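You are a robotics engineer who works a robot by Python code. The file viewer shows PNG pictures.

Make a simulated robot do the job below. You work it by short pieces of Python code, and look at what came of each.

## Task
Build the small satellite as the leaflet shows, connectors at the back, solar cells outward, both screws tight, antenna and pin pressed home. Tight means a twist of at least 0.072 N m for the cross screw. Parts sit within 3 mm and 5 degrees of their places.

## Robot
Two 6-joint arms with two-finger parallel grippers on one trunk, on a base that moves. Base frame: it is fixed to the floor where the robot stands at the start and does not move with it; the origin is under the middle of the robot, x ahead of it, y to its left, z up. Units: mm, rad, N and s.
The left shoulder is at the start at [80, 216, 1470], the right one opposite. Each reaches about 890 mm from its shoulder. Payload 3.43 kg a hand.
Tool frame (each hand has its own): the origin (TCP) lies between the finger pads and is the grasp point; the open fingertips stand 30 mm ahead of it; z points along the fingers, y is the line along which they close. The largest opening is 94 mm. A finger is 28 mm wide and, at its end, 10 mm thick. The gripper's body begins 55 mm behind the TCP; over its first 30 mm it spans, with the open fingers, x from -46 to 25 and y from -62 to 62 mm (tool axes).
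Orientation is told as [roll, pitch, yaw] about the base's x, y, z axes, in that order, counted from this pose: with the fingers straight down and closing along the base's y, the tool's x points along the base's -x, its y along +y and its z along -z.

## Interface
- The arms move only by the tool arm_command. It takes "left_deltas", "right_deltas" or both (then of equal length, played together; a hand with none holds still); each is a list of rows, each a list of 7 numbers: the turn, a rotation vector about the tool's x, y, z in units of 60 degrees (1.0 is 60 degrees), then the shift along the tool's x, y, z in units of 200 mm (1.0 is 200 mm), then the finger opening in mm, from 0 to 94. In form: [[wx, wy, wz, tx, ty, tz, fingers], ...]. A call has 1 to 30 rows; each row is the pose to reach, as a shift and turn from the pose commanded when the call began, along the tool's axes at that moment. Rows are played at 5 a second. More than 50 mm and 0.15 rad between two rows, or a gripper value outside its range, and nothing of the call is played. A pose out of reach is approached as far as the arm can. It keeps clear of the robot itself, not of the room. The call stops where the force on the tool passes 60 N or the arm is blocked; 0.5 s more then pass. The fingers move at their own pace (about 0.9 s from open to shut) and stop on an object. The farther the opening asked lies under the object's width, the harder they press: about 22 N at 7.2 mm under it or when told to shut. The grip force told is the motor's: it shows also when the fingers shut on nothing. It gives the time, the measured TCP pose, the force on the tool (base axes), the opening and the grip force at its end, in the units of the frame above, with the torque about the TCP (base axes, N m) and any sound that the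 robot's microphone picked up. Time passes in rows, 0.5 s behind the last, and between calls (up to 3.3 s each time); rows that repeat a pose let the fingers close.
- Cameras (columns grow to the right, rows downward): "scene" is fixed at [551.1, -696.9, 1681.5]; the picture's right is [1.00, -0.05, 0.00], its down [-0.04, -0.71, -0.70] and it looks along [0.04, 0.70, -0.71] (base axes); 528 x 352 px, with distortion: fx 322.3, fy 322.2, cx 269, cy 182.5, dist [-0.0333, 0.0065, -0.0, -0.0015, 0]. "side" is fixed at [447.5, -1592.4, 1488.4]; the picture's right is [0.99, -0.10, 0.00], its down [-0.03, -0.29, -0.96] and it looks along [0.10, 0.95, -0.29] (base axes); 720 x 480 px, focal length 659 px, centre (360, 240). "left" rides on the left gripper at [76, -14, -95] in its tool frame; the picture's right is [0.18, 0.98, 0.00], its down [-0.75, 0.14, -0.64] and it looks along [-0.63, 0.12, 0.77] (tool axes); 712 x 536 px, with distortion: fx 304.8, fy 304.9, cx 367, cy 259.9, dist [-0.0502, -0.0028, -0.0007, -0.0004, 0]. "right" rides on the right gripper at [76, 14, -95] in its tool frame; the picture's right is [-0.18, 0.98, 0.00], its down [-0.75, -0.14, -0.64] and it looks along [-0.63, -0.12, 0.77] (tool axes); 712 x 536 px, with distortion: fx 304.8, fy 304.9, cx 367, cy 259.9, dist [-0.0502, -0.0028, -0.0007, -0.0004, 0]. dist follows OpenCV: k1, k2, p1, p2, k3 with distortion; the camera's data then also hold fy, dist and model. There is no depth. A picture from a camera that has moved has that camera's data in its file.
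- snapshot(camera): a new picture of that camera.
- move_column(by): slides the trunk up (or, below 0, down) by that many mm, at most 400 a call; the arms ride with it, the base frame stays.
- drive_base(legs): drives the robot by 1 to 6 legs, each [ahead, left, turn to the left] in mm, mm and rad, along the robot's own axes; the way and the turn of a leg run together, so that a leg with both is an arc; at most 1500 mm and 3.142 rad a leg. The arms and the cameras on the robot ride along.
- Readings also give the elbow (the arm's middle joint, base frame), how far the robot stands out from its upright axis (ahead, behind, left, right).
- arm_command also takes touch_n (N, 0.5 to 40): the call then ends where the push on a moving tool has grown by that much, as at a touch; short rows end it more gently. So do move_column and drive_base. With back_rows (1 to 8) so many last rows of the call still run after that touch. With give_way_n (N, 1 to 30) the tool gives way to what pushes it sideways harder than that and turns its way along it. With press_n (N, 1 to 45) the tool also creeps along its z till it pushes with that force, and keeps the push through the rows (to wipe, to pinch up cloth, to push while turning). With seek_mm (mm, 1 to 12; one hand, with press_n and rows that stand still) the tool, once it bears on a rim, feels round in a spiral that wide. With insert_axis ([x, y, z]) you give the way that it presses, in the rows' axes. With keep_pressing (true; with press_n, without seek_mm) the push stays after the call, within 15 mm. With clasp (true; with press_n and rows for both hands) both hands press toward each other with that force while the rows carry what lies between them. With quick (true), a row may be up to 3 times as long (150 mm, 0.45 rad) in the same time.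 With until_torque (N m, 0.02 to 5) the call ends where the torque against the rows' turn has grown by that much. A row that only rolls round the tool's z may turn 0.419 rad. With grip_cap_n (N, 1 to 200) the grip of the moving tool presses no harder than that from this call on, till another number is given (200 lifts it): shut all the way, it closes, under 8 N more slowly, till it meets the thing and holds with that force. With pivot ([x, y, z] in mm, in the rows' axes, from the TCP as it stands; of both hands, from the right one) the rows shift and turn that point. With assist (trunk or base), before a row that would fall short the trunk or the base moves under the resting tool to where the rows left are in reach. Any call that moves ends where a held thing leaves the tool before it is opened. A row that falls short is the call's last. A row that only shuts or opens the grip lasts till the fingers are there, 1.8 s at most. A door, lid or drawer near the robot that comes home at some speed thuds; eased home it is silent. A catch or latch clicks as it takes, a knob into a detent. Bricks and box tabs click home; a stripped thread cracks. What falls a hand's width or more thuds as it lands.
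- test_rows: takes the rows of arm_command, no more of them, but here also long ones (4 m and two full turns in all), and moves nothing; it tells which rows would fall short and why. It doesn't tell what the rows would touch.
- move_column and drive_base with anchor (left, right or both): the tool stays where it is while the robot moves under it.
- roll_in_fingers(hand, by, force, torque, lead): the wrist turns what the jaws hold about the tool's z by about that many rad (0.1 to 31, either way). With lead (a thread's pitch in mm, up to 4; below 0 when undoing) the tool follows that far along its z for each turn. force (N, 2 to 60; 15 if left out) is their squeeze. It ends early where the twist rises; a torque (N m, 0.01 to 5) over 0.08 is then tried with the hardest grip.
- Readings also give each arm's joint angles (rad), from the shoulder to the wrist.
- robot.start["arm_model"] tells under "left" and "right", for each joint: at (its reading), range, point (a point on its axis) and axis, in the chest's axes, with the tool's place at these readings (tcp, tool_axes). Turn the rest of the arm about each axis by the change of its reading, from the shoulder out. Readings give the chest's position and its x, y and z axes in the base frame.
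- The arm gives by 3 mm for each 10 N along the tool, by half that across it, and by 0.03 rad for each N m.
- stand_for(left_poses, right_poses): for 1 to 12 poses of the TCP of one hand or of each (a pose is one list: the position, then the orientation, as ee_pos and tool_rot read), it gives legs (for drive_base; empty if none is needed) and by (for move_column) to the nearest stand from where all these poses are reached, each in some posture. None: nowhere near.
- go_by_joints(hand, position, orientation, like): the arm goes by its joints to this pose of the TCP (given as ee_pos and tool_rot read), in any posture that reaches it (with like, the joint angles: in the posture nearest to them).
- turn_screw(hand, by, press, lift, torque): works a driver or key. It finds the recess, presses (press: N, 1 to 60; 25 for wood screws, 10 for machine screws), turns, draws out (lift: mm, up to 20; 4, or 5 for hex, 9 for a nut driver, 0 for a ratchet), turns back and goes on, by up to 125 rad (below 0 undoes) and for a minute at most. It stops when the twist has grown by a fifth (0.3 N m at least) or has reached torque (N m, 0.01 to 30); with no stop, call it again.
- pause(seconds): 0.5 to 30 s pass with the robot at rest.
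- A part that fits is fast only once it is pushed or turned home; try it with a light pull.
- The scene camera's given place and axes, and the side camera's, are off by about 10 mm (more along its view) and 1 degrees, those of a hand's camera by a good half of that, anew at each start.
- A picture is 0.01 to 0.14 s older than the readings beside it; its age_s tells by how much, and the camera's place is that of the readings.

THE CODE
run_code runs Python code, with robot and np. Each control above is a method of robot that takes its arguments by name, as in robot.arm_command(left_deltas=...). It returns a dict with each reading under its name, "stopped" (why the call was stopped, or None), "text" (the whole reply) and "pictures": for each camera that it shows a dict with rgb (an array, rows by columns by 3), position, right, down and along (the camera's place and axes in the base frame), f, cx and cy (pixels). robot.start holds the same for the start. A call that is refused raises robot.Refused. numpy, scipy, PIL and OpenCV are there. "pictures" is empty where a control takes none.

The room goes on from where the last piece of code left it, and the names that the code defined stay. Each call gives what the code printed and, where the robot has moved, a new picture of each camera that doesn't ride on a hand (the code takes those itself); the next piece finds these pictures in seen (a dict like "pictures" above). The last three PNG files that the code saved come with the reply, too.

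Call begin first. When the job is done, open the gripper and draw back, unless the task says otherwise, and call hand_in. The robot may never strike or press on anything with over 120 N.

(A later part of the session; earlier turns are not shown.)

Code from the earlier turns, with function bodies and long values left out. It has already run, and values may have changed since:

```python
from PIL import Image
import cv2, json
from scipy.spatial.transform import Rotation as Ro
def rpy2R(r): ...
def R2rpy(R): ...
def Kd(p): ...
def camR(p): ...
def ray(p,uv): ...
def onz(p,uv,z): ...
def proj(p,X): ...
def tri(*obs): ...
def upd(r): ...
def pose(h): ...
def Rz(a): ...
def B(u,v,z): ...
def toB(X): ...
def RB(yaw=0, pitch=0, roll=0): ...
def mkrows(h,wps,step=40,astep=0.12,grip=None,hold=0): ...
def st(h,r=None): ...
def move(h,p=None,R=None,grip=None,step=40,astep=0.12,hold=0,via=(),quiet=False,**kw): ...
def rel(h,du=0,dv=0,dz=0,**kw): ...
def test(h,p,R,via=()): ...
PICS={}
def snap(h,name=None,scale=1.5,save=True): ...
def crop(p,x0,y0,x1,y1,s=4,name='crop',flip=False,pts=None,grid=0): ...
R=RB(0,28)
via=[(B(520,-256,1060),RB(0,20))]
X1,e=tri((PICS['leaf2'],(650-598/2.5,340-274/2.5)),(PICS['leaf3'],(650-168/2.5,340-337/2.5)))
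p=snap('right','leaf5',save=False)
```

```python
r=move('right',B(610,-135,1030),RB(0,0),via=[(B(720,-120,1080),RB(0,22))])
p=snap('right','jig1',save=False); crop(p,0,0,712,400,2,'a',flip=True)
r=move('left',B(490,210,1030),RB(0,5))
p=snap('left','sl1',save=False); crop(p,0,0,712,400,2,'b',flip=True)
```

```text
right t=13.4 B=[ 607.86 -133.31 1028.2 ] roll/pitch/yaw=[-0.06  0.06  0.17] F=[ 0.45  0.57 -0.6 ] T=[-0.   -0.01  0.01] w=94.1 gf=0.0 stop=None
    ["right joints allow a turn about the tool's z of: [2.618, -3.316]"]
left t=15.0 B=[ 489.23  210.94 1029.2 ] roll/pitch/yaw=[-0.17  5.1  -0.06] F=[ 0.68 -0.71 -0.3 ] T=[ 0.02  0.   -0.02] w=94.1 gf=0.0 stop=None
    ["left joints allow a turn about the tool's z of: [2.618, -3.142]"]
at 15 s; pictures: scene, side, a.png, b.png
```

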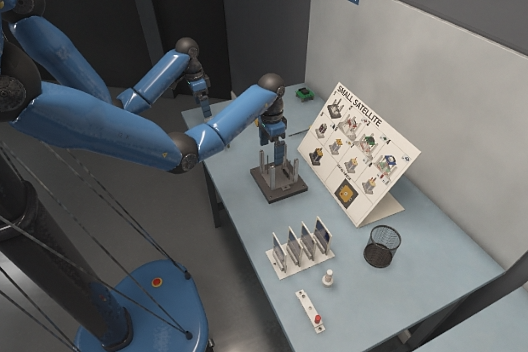

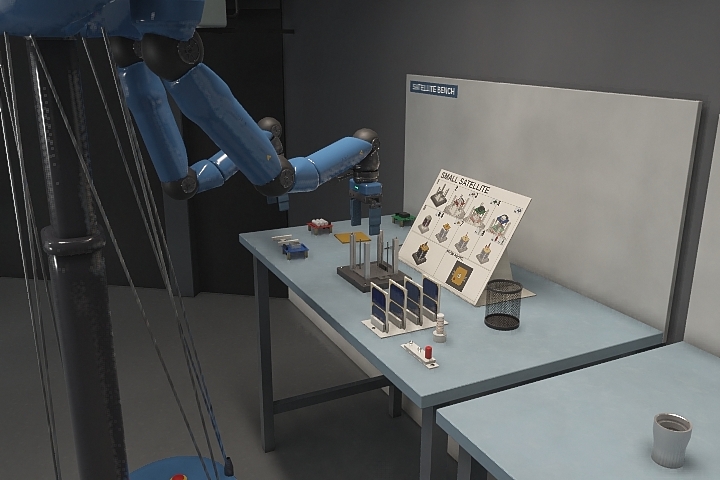

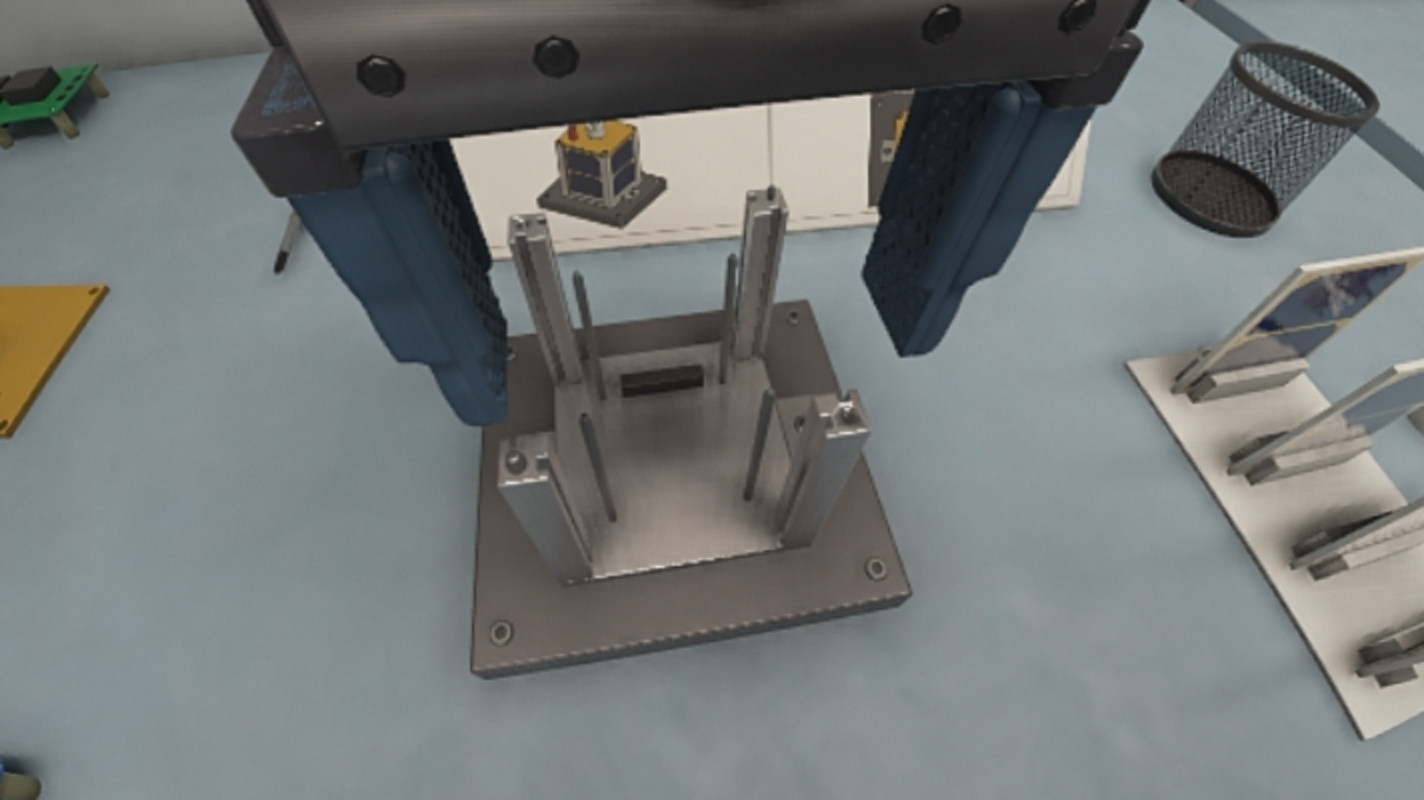

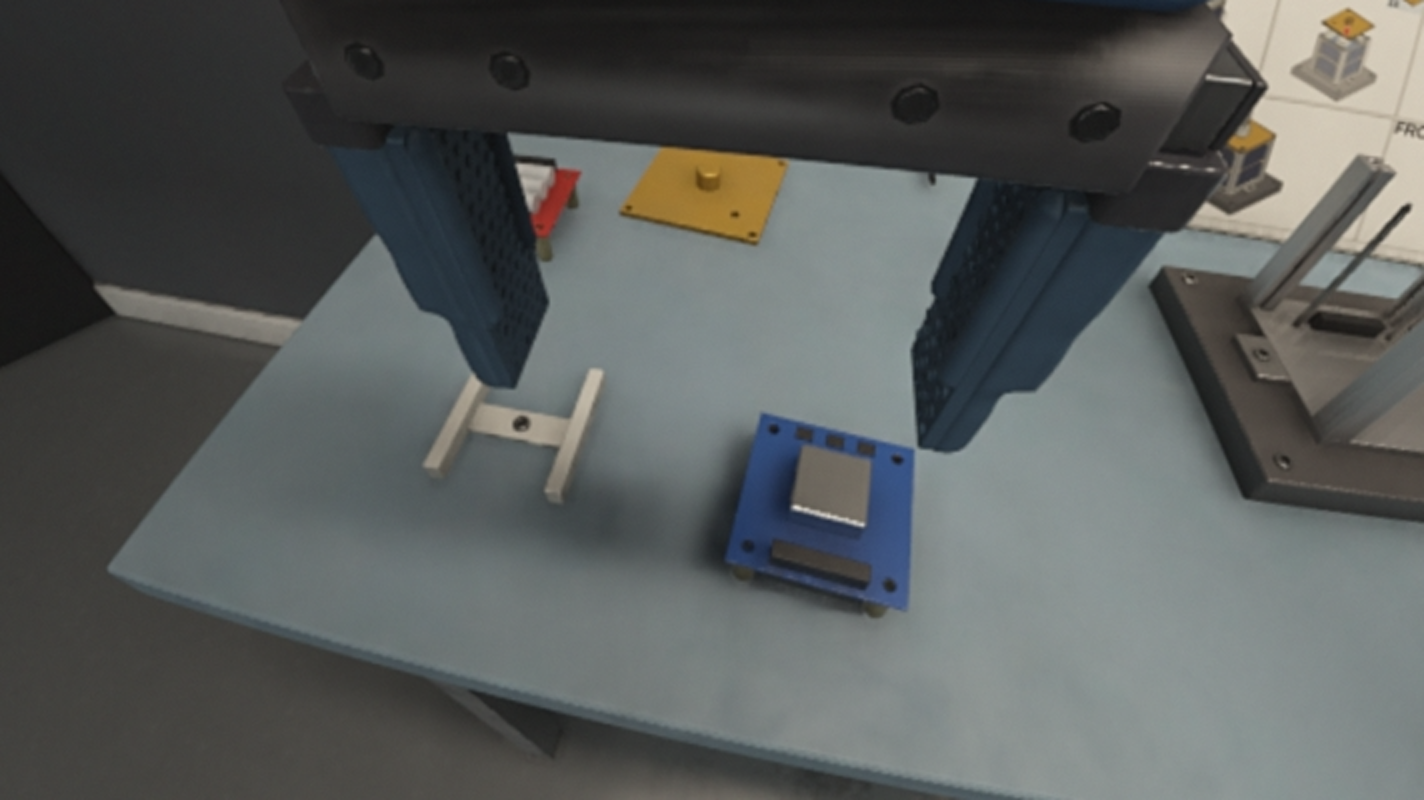

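```python
r=upd(robot.drive_base(legs=[[90,0,0]])); print(r['stopped'],toB(list(r['robot x, y, heading'][:2])+[0]),r['robot x, y, heading'][2])
def Rt(R,ang): return R@Rz(np.radians(ang))
def look(target,R,dist,h,off=(-0.42,0,0.9)):
    # TCP so that target lies at dist from the camera, along a clear part of the picture
    c=np.array([76,14 if h=='right' else -14,-95.]); d=np.array(off,float); d[1]=-0.06 if h=='right' else 0.06; d/=np.linalg.norm(d)
    return np.array(target)-R@(c+d*dist)
LC=B(850,-215,975); LN=B(-0.86,-0.055,0.5); LN/=np.linalg.norm(LN)
def clear(p,R):
    pts=[p+R@np.array(q) for q in [(14,57,30),(-14,57,30),(14,-57,30),(-14,-57,30),(-46,62,-55),(-46,-62,-55),(100,0,-85)]]
    return min((q-LC)@LN for q in pts),min(q[2] for q in pts)
views=[(0,20,0),(0,45,50),(0,45,-50),(25,35,0),(-25,35,0),(15,50,95),(-10,50,-95),(0,55,0)]
plan=[]
for y,pi,ro in views:
    R=Rt(RB(y,pi),ro); p=look(LC+[0,0,10],R,270,'right'); plan.append((p,R)); print(toB(p),np.round(clear(p,R)))
```

```text
None [  95.95 -112.2     0.  ] 0.392
[ 763.28 -212.72 1112.24] [ 108. 1079.]
[ 728.46 -184.45 1074.49] [ 109. 1016.]
[ 725.99 -242.62 1072.02] [ 116. 1014.]
[ 743.27 -262.25 1085.46] [ 101. 1053.]
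[ 745.2  -163.61 1085.46] [  89. 1053.]
[ 733.31 -207.31 1085.2 ] [ 114. 1021.]
[ 731.48 -232.71 1081.71] [ 115. 1018.]
[ 705.98 -212.72 1039.49] [ 122. 1006.]
at 17 s; pictures: scene, side
```

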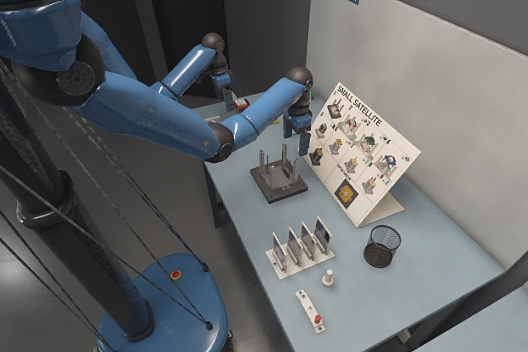

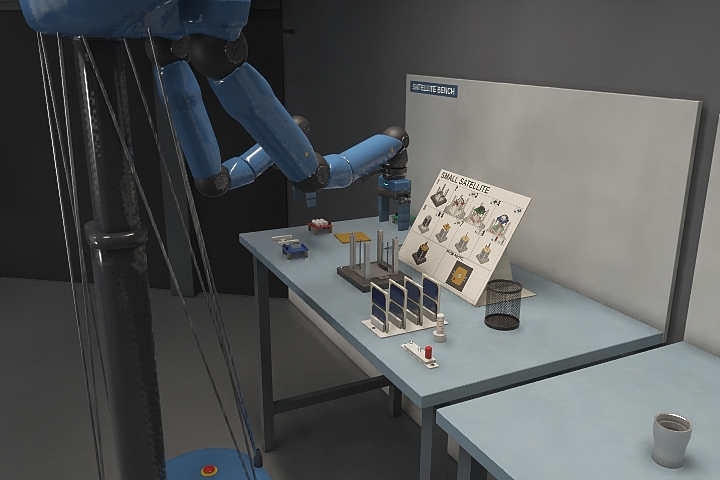

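```python
def ok(h,p,R,via=()):
    rows=mkrows(h,list(via)+[(p,R)],step=100,astep=0.25)
    t=robot.test_rows(**{h+'_deltas':rows})['text']
    return t.startswith('every row is in reach'),t
def go(h,p,R=None,via=(),**kw):
    o,t=ok(h,p,R,via)
    if not o: raise RuntimeError(t)
    return move(h,p,R,via=via,**kw)
CAL={'right':[],'left':[]}
order=[0,3,1,5,7,2,6,4]
for i in order:
    p,R=plan[i]
    o,t=ok('right',p,R)
    if not o: print(i,t); continue
    r=move('right',p,R,quiet=True,hold=1); upd(robot.pause(seconds=0.6)); st('right')
    CAL['right'].append(snap('right',f'cr{i}',save=False))
ims=[cv2.resize(p['rgb'][::-1,::-1],None,fx=.55,fy=.55) for p in CAL['right']]
while len(ims)%4: ims.append(ims[0]*0)
Image.fromarray(np.vstack([np.hstack(ims[i:i+4]) for i in range(0,len(ims),4)])).save('a.png')
```

```text
right t=19.4 B=[ 763.66 -211.95 1111.4 ] roll/pitch/yaw=[ 0.   19.82 -0.  ] F=[-0.05 -1.17  1.3 ] T=[-0.01 -0.04  0.01] w=94.1 gf=0.1 stop=None
right t=21.6 B=[ 743.41 -263.85 1084.5 ] roll/pitch/yaw=[-0.11 35.01 24.98] F=[-0.75 -0.77 -0.3 ] T=[-0.01 -0.01  0.  ] w=94.1 gf=0.1 stop=None
right t=24.8 B=[ 728.57 -184.23 1075.2 ] roll/pitch/yaw=[ 37.64  27.04 -59.3 ] F=[ 0.37 -0.15  0.  ] T=[-0.02 -0.    0.  ] w=94.1 gf=0.1 stop=None
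right t=27.1 B=[ 733.4  -207.73 1085.4 ] roll/pitch/yaw=[ 49.62  -3.95 -78.38] F=[ 0.27 -0.65 -0.1 ] T=[-0.01  0.03  0.  ] w=94.1 gf=0.0 stop=None
right t=30.7 B=[ 706.45 -213.3  1040.7 ] roll/pitch/yaw=[-0.34 55.    0.11] F=[-0.26 -0.11  0.  ] T=[ 0.03 -0.01 -0.04] w=94.1 gf=0.0 stop=None
right t=33.4 B=[ 725.42 -241.86 1070.7 ] roll/pitch/yaw=[-37.76  27.33  59.53] F=[ 0.33 -0.24 -0.6 ] T=[-0.01  0.03  0.  ] w=94.1 gf=0.0 stop=None
right t=35.6 B=[ 731.82 -231.3  1079.1 ] roll/pitch/yaw=[-49.9   -3.95  83.25] F=[ 0.22  0.02 -0.1 ] T=[0.01 0.02 0.  ] w=94.1 gf=0.0 stop=None
right t=39.7 B=[ 743.67 -165.89 1086.7 ] roll/pitch/yaw=[  0.17  34.61 -24.69] F=[0.39 0.16 0.3 ] T=[ 0.    0.03 -0.02] w=94.1 gf=0.1 stop=None
at 40 s; pictures: scene, side, a.png
```

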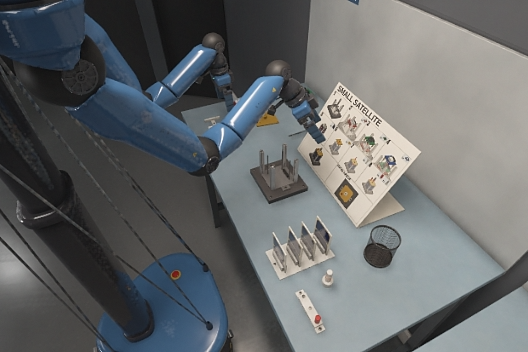

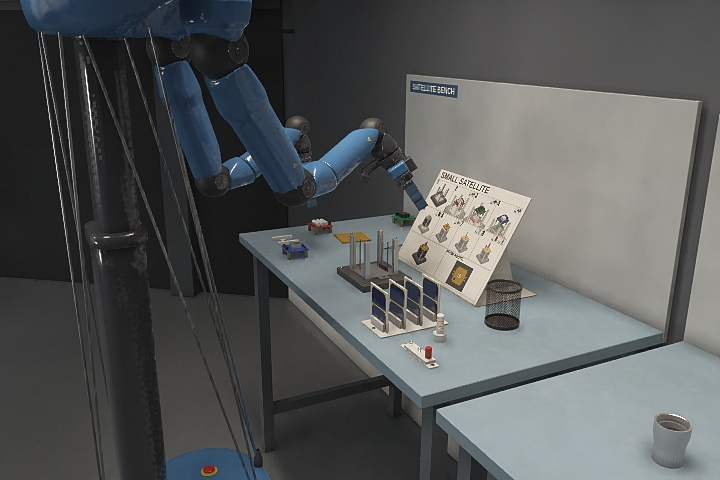

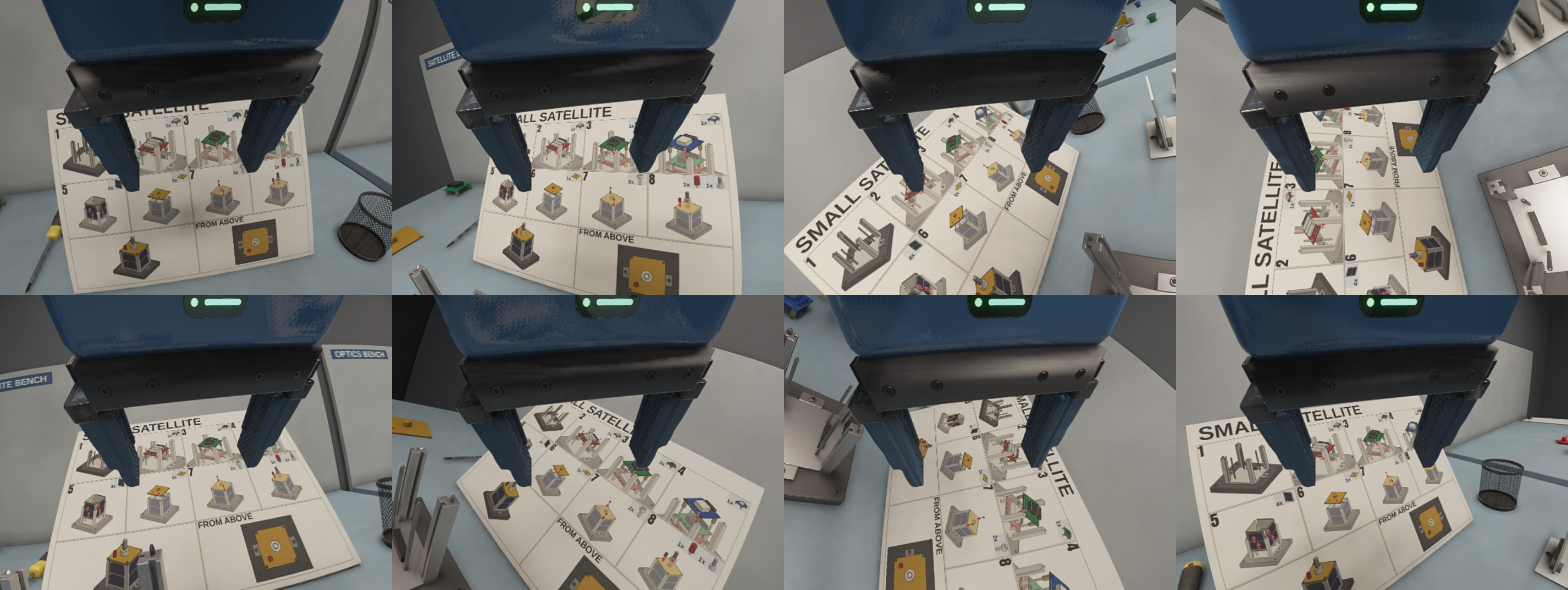

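```python
r=go('right',B(570,-490,1040),RB(0,5),via=[(B(640,-300,1080),RB(0,20))])
p=snap('right','sr1',save=False); crop(p,0,0,712,400,2,'b',flip=True)
planL=[]
LC2=B(858,-140,980)
for y,pi,ro in [(0,20,0),(-25,35,0),(-10,45,50),(-15,50,95),(-10,55,0),(-10,45,-50),(-10,50,-95),(15,35,0)]:
    R=Rt(RB(y,pi),ro); p=look(LC2,R,270,'left'); planL.append((p,R))
r=go('left',B(640,0,1100),RB(0,25))
for i,(p,R) in enumerate(planL):
    o,t=ok('left',p,R)
    c=clear(p,R)
    if not o or c[0]<70 or c[1]<1000: print(i,t,c); continue
    r=move('left',p,R,quiet=True,hold=1); upd(robot.pause(seconds=0.6)); st('left')
    CAL['left'].append(snap('left',f'cl{i}',save=False))
ims=[cv2.resize(p['rgb'][::-1,::-1],None,fx=.55,fy=.55) for p in CAL['left']]
while len(ims)%4: ims.append(ims[0]*0)
Image.fromarray(np.vstack([np.hstack(ims[i:i+4]) for i in range(0,len(ims),4)])).save('a.png')
```

```text
right t=42.4 B=[ 569.44 -489.02 1042.1 ] roll/pitch/yaw=[-0.06  5.1  -0.46] F=[0.1 0.5 0.6] T=[-0.01  0.01 -0.01] w=94.1 gf=0.1 stop=None
    ["right joints allow a turn about the tool's z of: [3.316, -2.618]"]
left t=44.2 B=[ 640.45   -0.1  1100.  ] roll/pitch/yaw=[-0.23 24.87  0.11] F=[-0.63  0.04  0.5 ] T=[ 0.01  0.01 -0.02] w=94.1 gf=0.1 stop=None
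    ["left joints allow a turn about the tool's z of: [3.142, -2.793]"]
left t=46.5 B=[ 771.71 -142.39 1105.9 ] roll/pitch/yaw=[ 0.23 20.4   0.17] F=[ 0.94 -0.6  -0.3 ] T=[-0.02 -0.    0.02] w=94.1 gf=0.0 stop=None
left t=48.6 B=[ 750.33  -92.08 1081.8 ] roll/pitch/yaw=[  0.11  35.01 -25.15] F=[ 0.33 -0.24  0.  ] T=[ 0.   -0.02  0.01] w=94.1 gf=0.1 stop=None
left t=50.7 B=[ 740.62  -92.31 1066.6 ] roll/pitch/yaw=[ 37.07  27.04 -69.39] F=[-0.04 -0.09  0.1 ] T=[-0.   -0.01  0.  ] w=94.1 gf=0.0 stop=None
left t=53.3 B=[ 758.34  -72.34 1077.  ] roll/pitch/yaw=[  49.9    -3.84 -108.23] F=[ 0.52 -0.32  1.2 ] T=[-0.01  0.    0.04] w=94.1 gf=0.1 stop=None
left t=57.5 B=[ 715.73 -117.86 1034.3 ] roll/pitch/yaw=[-0.17 55.12 -9.85] F=[-0.3 -0.2 -0.8] T=[-0.04 -0.02  0.03] w=94.1 gf=0.1 stop=None
left t=60.3 B=[ 733.36 -148.9  1069.7 ] roll/pitch/yaw=[-37.47  27.16  49.5 ] F=[-0.83  0.34  0.7 ] T=[0.01 0.01 0.02] w=94.1 gf=0.0 stop=None
left t=62.6 B=[ 742.6  -157.99 1080.1 ] roll/pitch/yaw=[-49.85  -3.84  82.85] F=[-0.59  0.14  0.3 ] T=[-0.02 -0.    0.01] w=94.1 gf=0.0 stop=None
left t=66.2 B=[ 744.77 -171.64 1080.9 ] roll/pitch/yaw=[-0.   35.07 15.3 ] F=[ 0.5 -0.1  0.1] T=[-0.01  0.    0.03] w=94.1 gf=0.0 stop=None
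at 66 s; pictures: scene, side, b.png, a.png
```

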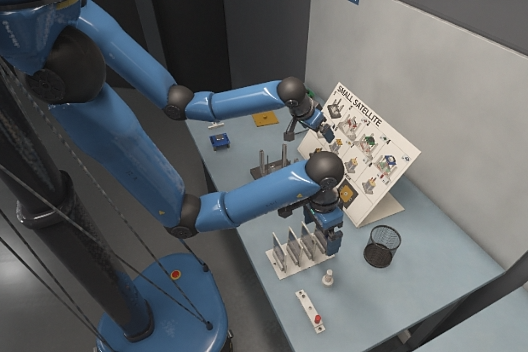

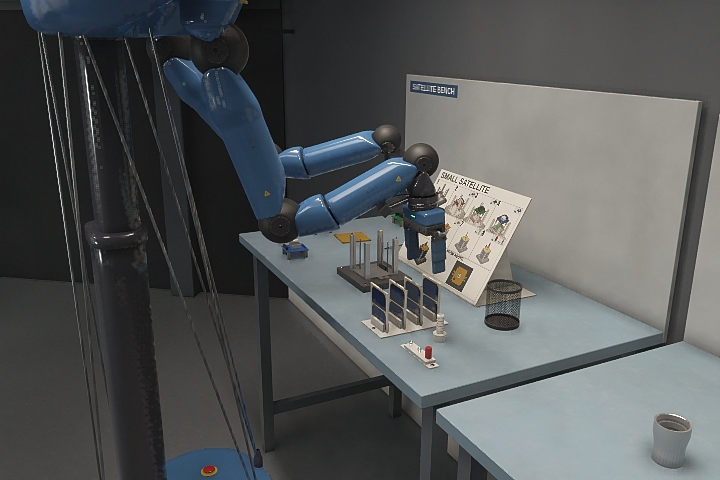

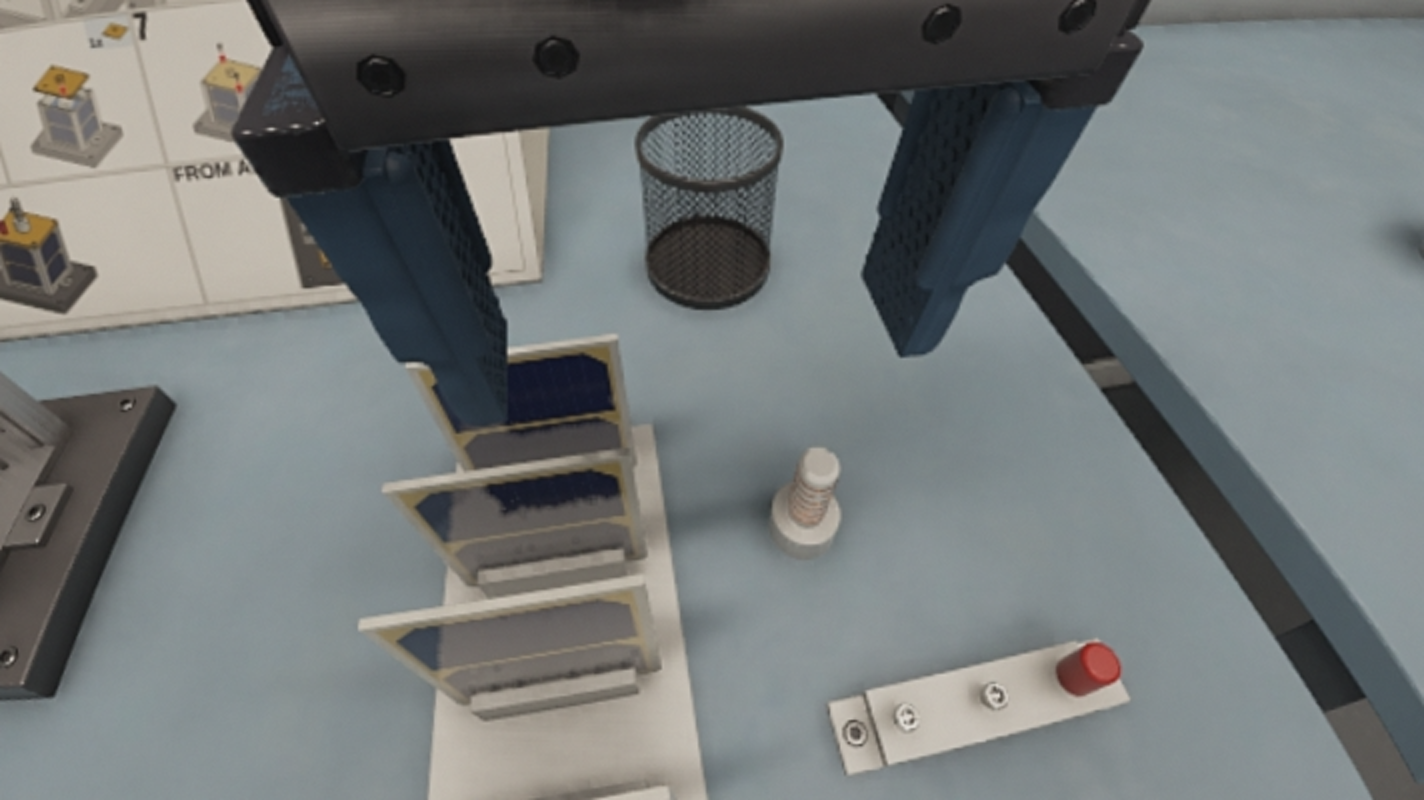

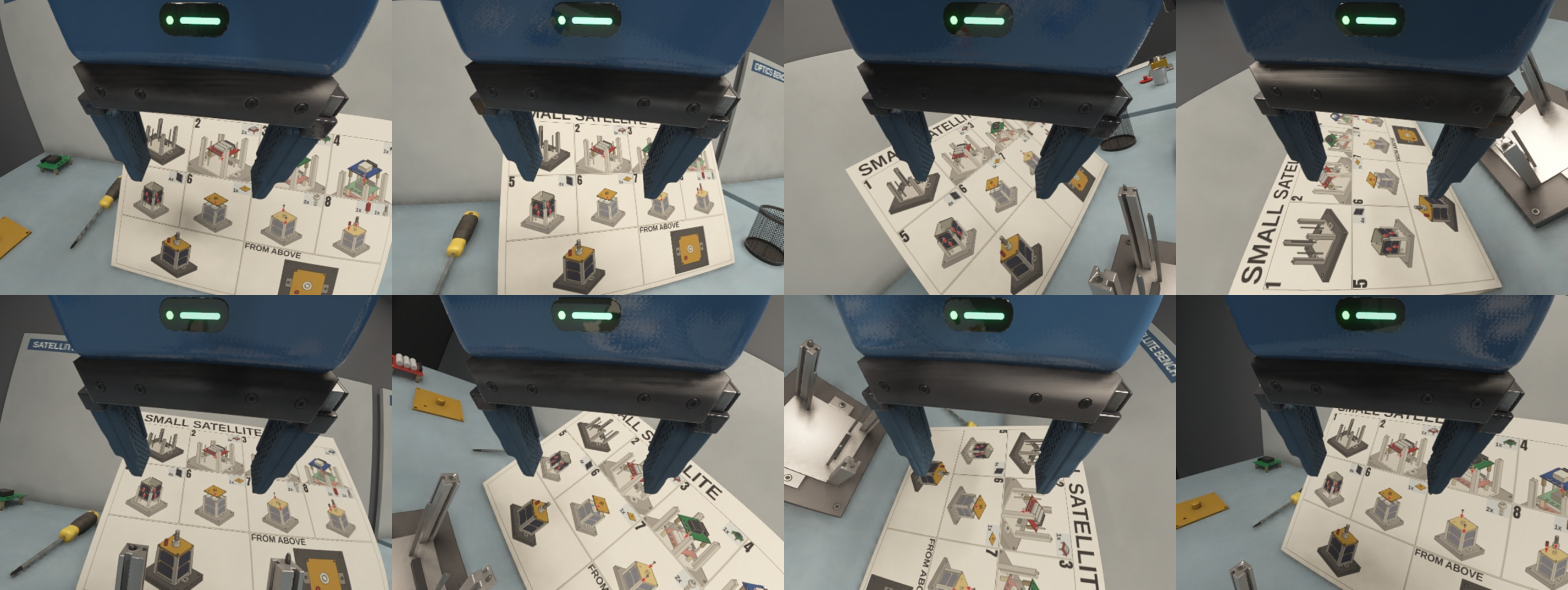

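```python
from scipy.optimize import least_squares
CORR={'left':np.zeros(6),'right':np.zeros(6)}
def campose(p,c=None):
    M=np.array([p['right'],p['down'],p['along']]).T; u,s,vt=np.linalg.svd(M); M=u@vt
    o=np.array(p['position'],float)
    if c is None: c=CORR.get(p.get('cam'),np.zeros(6))
    return o+M@c[3:6], M@Ro.from_rotvec(c[:3]).as_matrix()
def projc(p,X,c=None):
    o,M=campose(p,c); K,d=Kd(p); Xc=(np.atleast_2d(X)-o)@M
    x=Xc[:,0]/Xc[:,2]; y=Xc[:,1]/Xc[:,2]; r2=x*x+y*y; k=1+d[0]*r2+d[1]*r2*r2+d[4]*r2**3
    xd=x*k+2*d[2]*x*y+d[3]*(r2+2*x*x); yd=y*k+d[2]*(r2+2*y*y)+2*d[3]*x*y
    out=np.c_[K[0,0]*xd+K[0,2],K[1,1]*yd+K[1,2]]
    out[(Xc[:,2]<=0)|(r2>3.5)]=-1e4
    return out
def proj(p,X): return projc(p,X)
def ray(p,uv):
    K,d=Kd(p); o,M=campose(p)
    n=cv2.undistortPointsIter(np.array([[uv]],float),K,d,None,None,(3,100,1e-9))[0,0]
    v=M@np.array([n[0],n[1],1]); return o,v/np.linalg.norm(v)
def warp(p,O,ex,ey,W,H,s,img=None):
    xs=(np.arange(int(W*s))+.5)/s-W/2; ys=(np.arange(int(H*s))+.5)/s-H/2
    gx,gy=np.meshgrid(xs,ys); X=O+gx[...,None]*ex+gy[...,None]*ey
    uv=projc(p,X.reshape(-1,3)).reshape(gx.shape+(2,)).astype(np.float32)
    return cv2.remap(p['rgb'] if img is None else img,uv[...,0],uv[...,1],cv2.INTER_CUBIC if img is None else cv2.INTER_NEAREST)
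# gripper masks
MASK={}
for h in CAL:
    mx=np.max([p['rgb'][...,0] for p in CAL[h]],0).astype(float)
    m=(cv2.GaussianBlur(mx,(0,0),1)>135).astype(np.uint8); m[315:]=0
    MASK[h]=cv2.erode(m,np.ones((5,5),np.uint8))
def basis(n):
    ex=np.cross([0,0,1.],n); ex/=np.linalg.norm(ex); ey=np.cross(ex,n); return ex,ey
a,b,c=B(868.11,-323.42,1018.55),B(881.02,-120.5,1017.65),B(922.19,-123.82,1094.24)
n=np.cross(b-a,c-a); n/=np.linalg.norm(n); n*=np.sign(n[2]); O=LC-n*((LC-a)@n)
ex,ey=basis(n); print(toB(n),toB(ex),toB(ey))
allv=CAL['right']+CAL['left']
W,H,s=460,320,1.5
ims=[warp(p,O,ex,ey,W,H,s) for p in allv]
Image.fromarray(np.vstack([np.hstack([cv2.resize(i,None,fx=.55,fy=.55) for i in ims[k:k+4]]) for k in range(0,16,4)])).save('a.png')
```

```text
[-0.88  0.06  0.47] [-0.07 -1.    0.  ] [-0.47  0.03 -0.88]
at 66 s; pictures: a.png
```

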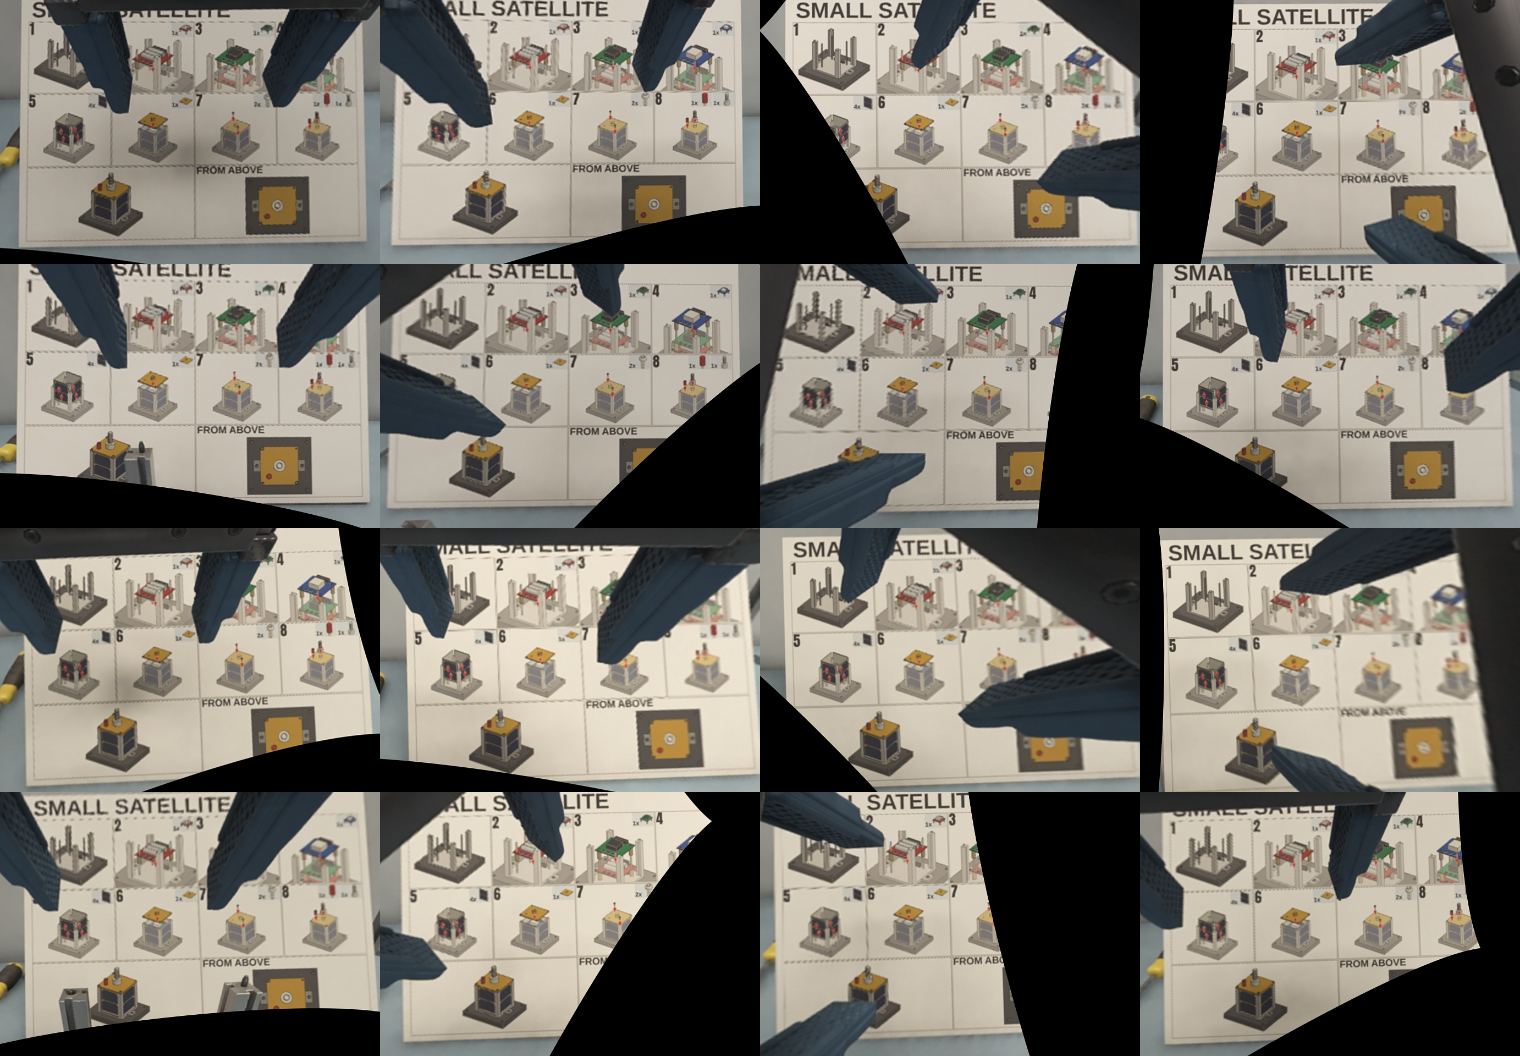

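```python
def gray(i): return cv2.cvtColor(i,cv2.COLOR_RGB2GRAY).astype(np.float32)
def subpix(r):
    _,mv,_,(x,y)=cv2.minMaxLoc(r)
    if x<1 or y<1 or x>r.shape[1]-2 or y>r.shape[0]-2: return None,0
    dx=.5*(r[y,x-1]-r[y,x+1])/(r[y,x-1]-2*r[y,x]+r[y,x+1]); dy=.5*(r[y-1,x]-r[y+1,x])/(r[y-1,x]-2*r[y,x]+r[y+1,x])
    return np.array([x+dx,y+dy]),mv
def tracks(O,n,srch,hw=14):
    ex,ey=basis(n)
    gs=[cv2.GaussianBlur(gray(warp(p,O,ex,ey,W,H,s)),(0,0),1.0) for p in allv]
    ms=[warp(p,O,ex,ey,W,H,s,MASK[p['cam']]) for p in allv]
    used=np.zeros(gs[0].shape,np.uint8); used[:, :45]=1; used[:,-45:]=1; used[-45:]=1; used[:hw+2]=1
    T=[]
    for k in [7,1,0,8,5,2]:
        m=cv2.erode(ms[k],np.ones((2*hw+1,2*hw+1),np.uint8))*(1-used)
        cs=cv2.goodFeaturesToTrack(gs[k],120,0.03,16,mask=m,blockSize=9)
        if cs is None: continue
        for (x,y) in cs[:,0].astype(int):
            cv2.circle(used,(int(x),int(y)),14,1,-1)
            t=gs[k][y-hw:y+hw+1,x-hw:x+hw+1]; obs=[]
            for j,p in enumerate(allv):
                x0,y0=max(0,x-hw-srch),max(0,y-hw-srch)
                q,mv=subpix(cv2.matchTemplate(gs[j][y0:y+hw+srch+1,x0:x+hw+srch+1],t,cv2.TM_CCOEFF_NORMED))
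                if q is None or mv<0.93: continue
                q=q+[x0+hw,y0+hw]; xi,yi=q.astype(int)
                if ms[j][yi-hw:yi+hw+1,xi-hw:xi+hw+1].min()==0: continue
                X=O+ex*((q[0]+.5)/s-W/2)+ey*((q[1]+.5)/s-H/2)
                obs.append((j,projc(p,X)[0]))
            if len(obs)>=4: T.append(obs)
    return T
def fit(T,O,n,perview=False):
    J=np.array([j for t in T for j,_ in t]); I=np.array([i for i,t in enumerate(T) for _ in t]); UV=np.array([u for t in T for _,u in t])
    N=np.zeros((len(J),3))
    for j,p in enumerate(allv):
        K,d=Kd(p); k=J==j
        if k.any(): N[k]=np.c_[cv2.undistortPointsIter(UV[k][:,None],K,d,None,None,(3,100,1e-9))[:,0],np.ones(k.sum())]
    ex,ey=basis(n); nv=len(allv)
    def f(x,full=False):
        nn=n+x[12]*ex+x[13]*ey; nn/=np.linalg.norm(nn); OO=O+n*x[14]; X=np.zeros((len(J),3))
        for j,p in enumerate(allv):
            c=(x[:6] if p['cam']=='right' else x[6:12]).copy()
            o,M=campose(p,c)
            if perview:
                e=x[15+6*j:21+6*j]; Re=Ro.from_rotvec(e[:3]).as_matrix(); o=p['tcp']+Re@(o-p['tcp'])+e[3:]; M=Re@M
            k=J==j; v=N[k]@M.T; X[k]=o+v*(((OO-o)@nn)/(v@nn))[:,None]
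        mean=np.array([np.bincount(I,X[:,a])/np.bincount(I) for a in range(3)]).T
        r=(X-mean[I])@np.array([ex,ey]).T
        if full: return OO,nn,r
        pr=(x[15:].reshape(-1,6)/[.001,.001,.001,.3,.3,.3]).ravel()*0.25 if perview else []
        return np.r_[r.ravel(),pr]
    x0=np.r_[CORR['right'],CORR['left'],0,0,0,np.zeros(6*nv if perview else 0)]
    sol=least_squares(f,x0,loss='soft_l1',f_scale=0.4,x_scale='jac')
    OO,nn,r=f(sol.x,True); CORR['right']=sol.x[:6];CORR['left']=sol.x[6:12]
    print(len(T),len(J),'median',np.median(np.linalg.norm(r,axis=1)),[round(float(np.median(np.linalg.norm(r[J==j],axis=1))),2) for j in range(nv)])
    for h in CORR: print(h,np.degrees(CORR[h][:3]),CORR[h][3:])
    if perview: print((sol.x[15:].reshape(-1,6)*[57.3,57.3,57.3,1,1,1]).std(0))
    return OO,nn
T=tracks(O,n,26); O,n=fit(T,O,n)
T=tracks(O,n,6); O,n=fit(T,O,n)
T=tracks(O,n,5); O,n=fit(T,O,n); O,n=fit(T,O,n,True)
print(toB(O),toB(n))
```

```text
321 3173 median 0.7844977957254211 [0.85, 0.58, 1.4, 0.39, 0.77, 0.89, 0.99, 0.78, 0.46, 0.9, 0.27, 1.91, 0.9, 0.89, 0.97, 0.79]
left [-0.23  0.54  0.35] [ 5.16  2.39 -6.2 ]
right [ 0.31  0.38 -1.31] [ 2.54 -3.54 -6.66]
242 2454 median 0.8153924002758526 [0.88, 0.64, 1.42, 0.37, 0.83, 0.76, 0.94, 0.81, 0.46, 0.81, 0.58, 1.36, 0.87, 1.0, 1.24, 0.81]
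left [-0.13  0.51  0.33] [ 5.86  3.41 -7.55]
right [ 0.35  0.36 -1.35] [ 2.67 -2.88 -8.21]
237 2410 median 0.8156969603788783 [0.9, 0.65, 1.42, 0.37, 0.81, 0.79, 0.95, 0.79, 0.47, 0.78, 0.57, 1.4, 0.86, 1.0, 1.22, 0.8]
left [-0.14  0.48  0.32] [ 5.96  3.31 -7.37]
right [ 0.34  0.36 -1.35] [ 2.67 -2.98 -8.1 ]
237 2410 median 0.07701320019483054 [0.08, 0.08, 0.07, 0.08, 0.08, 0.07, 0.08, 0.07, 0.07, 0.08, 0.08, 0.11, 0.08, 0.07, 0.09, 0.07]
left [-0.29  0.06  1.08] [ 6.46  2.36 -4.62]
right [ 0.34  0.08 -0.49] [ 2.93 -3.96 -5.98]
[0.04 0.05 0.04 0.89 0.42 0.65]
[ 844.31 -214.62  978.07] [-0.86  0.04  0.5 ]
at 66 s; pictures: none, as the robot has not moved
```

```python
def freeBA(T,O,n):
    J=np.array([j for t in T for j,_ in t]); I=np.array([i for i,t in enumerate(T) for _ in t]); UV=np.array([u for t in T for _,u in t])
    N=np.zeros((len(J),3)); ex,ey=basis(n); nv=len(allv)
    for j,p in enumerate(allv):
        K,d=Kd(p); k=J==j; N[k]=np.c_[cv2.undistortPointsIter(UV[k][:,None],K,d,None,None,(3,100,1e-9))[:,0],np.ones(k.sum())]
    def poses(x):
        out=[]
        for j,p in enumerate(allv):
            o,M=campose(p); e=x[6*j:6*j+6]; out.append((o+e[3:],Ro.from_rotvec(e[:3]).as_matrix()@M))
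        return out
    def f(x):
        X=np.zeros((len(J),3))
        for j,(o,M) in enumerate(poses(x)):
            k=J==j; v=N[k]@M.T; X[k]=o+v*(((O-o)@n)/(v@n))[:,None]
        mean=np.array([np.bincount(I,X[:,a])/np.bincount(I) for a in range(3)]).T
        r=(X-mean[I])@np.array([ex,ey]).T
        sc_=np.sqrt(((mean-mean.mean(0))**2).sum(1).mean())
        return np.r_[r.ravel()*100/sc_,(x.reshape(-1,6)/[.005,.005,.005,1.5,1.5,1.5]).ravel()*0.03]
    sol=least_squares(f,np.zeros(6*nv),loss='soft_l1',f_scale=0.15,x_scale='jac')
    print('med',np.median(abs(sol.fun[:2*len(J)])))
    return poses(sol.x)
T=tracks(O,n,6); FP=freeBA(T,O,n)
def he(FP,wr=0.002,wt=0.7,sepw=False,scale=True):
    def res(x):
        out=[]
        for p,(o,M) in zip(allv,FP):
            rr=p['cam']=='right'
            c=x[:6] if rr else x[6:12]
            w=x[12:18] if (rr or not sepw) else x[19:25]
            Rw=Ro.from_rotvec(w[:3]).as_matrix()
            o2=O+Rw@(o-O)*(1+x[18]*scale)+w[3:]; M2=Rw@M
            o1,M1=campose(p,c)
            dR=M2@M1.T
            tcp2=o2+dR@(p['tcp']-o1)
            out.append(np.r_[toB(Ro.from_matrix(dR).as_rotvec())/wr,toB(tcp2-p['tcp'])/wt])
        return np.array(out)
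    sol=least_squares(lambda x:np.r_[res(x).ravel(),x[18:]*1e-3],np.r_[CORR['right'],CORR['left'],np.zeros(13)],x_scale='jac')
    x=sol.x
    print('R',np.degrees(x[:3]),x[3:6],'L',np.degrees(x[6:9]),x[9:12],'W',np.degrees(x[12:15]),x[15:18],'s',x[18],np.degrees(x[19:22]),x[22:25])
    print(res(x)*([np.degrees(wr)]*3+[wt]*3)); return x
x=he(FP); x=he(FP,sepw=True)
```

```text
med 0.032705992421252085
R [ 0.34  0.11 -0.52] [ 2.8  -3.34 -8.35] L [-0.29  0.09  1.06] [ 6.65  2.9  -6.72] W [-0.01  0.    0.02] [-0.19 -0.33  0.1 ] s 0.00734412556722074 [0. 0. 0.] [0. 0. 0.]
[[-0.09  0.04 -0.05  0.1  -0.43 -0.3 ]
 [-0.05  0.09 -0.03  0.28 -0.08  0.22]
 [ 0.01 -0.03  0.05 -0.3   0.2  -1.52]
 [ 0.07 -0.05 -0.02 -0.55 -0.55 -0.11]
 [ 0.01  0.02  0.02  0.17 -0.11 -0.7 ]
 [-0.01 -0.04  0.03 -1.35  0.87 -0.28]
 [ 0.05  0.03  0.07 -1.01  0.86 -0.9 ]
 [-0.07 -0.07  0.02 -0.39 -0.62  0.14]
 [-0.03  0.16 -0.05 -0.3   0.36  0.68]
 [-0.09 -0.   -0.   -0.35  0.66  1.09]
 [ 0.03 -0.01  0.01 -0.1   0.55 -0.07]
 [-0.04 -0.14  0.    1.24 -0.67  0.98]
 [-0.05 -0.03 -0.03  0.05 -0.94 -0.06]
 [-0.02 -0.   -0.05  1.07  0.63  0.47]
 [ 0.13  0.01  0.17  1.66 -0.86  0.76]
 [-0.    0.07  0.   -0.22  0.13 -0.39]]
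R [ 0.36 -0.01 -0.34] [ 3.42 -8.92 18.42] L [-0.31 -0.06  1.25] [ 5.98 -5.39 20.9 ] W [ 0.13  0.07 -0.13] [ 0.36 -0.05  2.16] s -0.09428814343424423 [ 0.16  0.03 -0.16] [-1.84  7.08 -1.35]
[[-0.03  0.05 -0.01  0.03 -0.7   0.12]
 [-0.02  0.04 -0.03  0.32  0.01  0.36]
 [ 0.   -0.01  0.03  0.12  0.53 -1.13]
 [ 0.07 -0.06 -0.04  0.14  0.15  0.64]
 [-0.02  0.03 -0.04  0.64  0.06 -0.39]
 [-0.01 -0.06  0.02 -0.84  0.3   0.15]
 [ 0.05  0.04  0.06 -0.39  0.2  -0.09]
 [-0.04 -0.01  0.02 -0.02 -0.56  0.35]
 [ 0.05  0.13 -0.01 -0.31 -0.06  0.63]
 [-0.05  0.03  0.01 -0.25  0.58  0.83]
 [ 0.03 -0.    0.01 -0.56  0.36 -0.33]
 [-0.05 -0.13 -0.01  0.42 -1.1   0.27]
 [-0.09 -0.02 -0.08 -0.44 -0.67 -0.55]
 [-0.03 -0.01 -0.07  0.57  1.09 -0.03]
 [ 0.11 -0.    0.14  0.95 -0.07 -0.09]
 [ 0.02  0.01  0.01 -0.37 -0.14 -0.74]]
at 66 s; pictures: none, as the robot has not moved
```

```python
x=he(FP,scale=False)
CORR['right']=x[:6].copy(); CORR['left']=x[6:12].copy()
def toolpts(p,Q): return projc(p,p['tcp']+np.atleast_2d(Q)@p['R'].T)
Q=[(a,b,30) for a in(-14,14) for b in (-47,47,-57,57)]+[(14,b,z) for b in(-47,47) for z in(20,10,0,-10,-20,-30)]
for h,nm in(('right','a'),('left','b')):
    p=dict(CAL[h][0]); p['rgb']=np.clip(np.mean([q['rgb'] for q in CAL[h]],0)*1.9,0,255).astype(np.uint8)
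    crop(p,130,150,590,400,3.4,nm,pts=toolpts(p,Q),grid=20)
```

```text
R [ 0.34  0.11 -0.52] [ 2.99 -3.97 -6.21] L [-0.29  0.1   1.06] [ 6.4   2.25 -4.63] W [-0.01  0.    0.02] [-0.1   0.   -0.01] s 0.0 [0. 0. 0.] [0. 0. 0.]
[[-0.09  0.04 -0.05  0.17 -0.33 -0.25]
 [-0.05  0.09 -0.03  0.39 -0.03  0.24]
 [ 0.01 -0.03  0.05 -0.41  0.37 -1.64]
 [ 0.07 -0.05 -0.02 -0.66 -0.31 -0.26]
 [ 0.01  0.02  0.02  0.13 -0.01 -0.76]
 [-0.01 -0.04  0.03 -1.25  0.99 -0.2 ]
 [ 0.05  0.03  0.07 -0.9   1.13 -0.77]
 [-0.07 -0.07  0.02 -0.43 -0.44  0.13]
 [-0.03  0.16 -0.05 -0.28  0.24  0.74]
 [-0.09 -0.   -0.   -0.27  0.58  1.1 ]
 [ 0.03 -0.01  0.01 -0.02  0.41  0.02]
 [-0.04 -0.14  0.    1.3  -0.94  1.1 ]
 [-0.05 -0.03 -0.03  0.02 -1.03 -0.1 ]
 [-0.02 -0.   -0.05  0.96  0.48  0.38]
 [ 0.13  0.01  0.17  1.52 -1.11  0.64]
 [-0.    0.07  0.   -0.26 -0.02 -0.37]]
at 66 s; pictures: a.png, b.png
```

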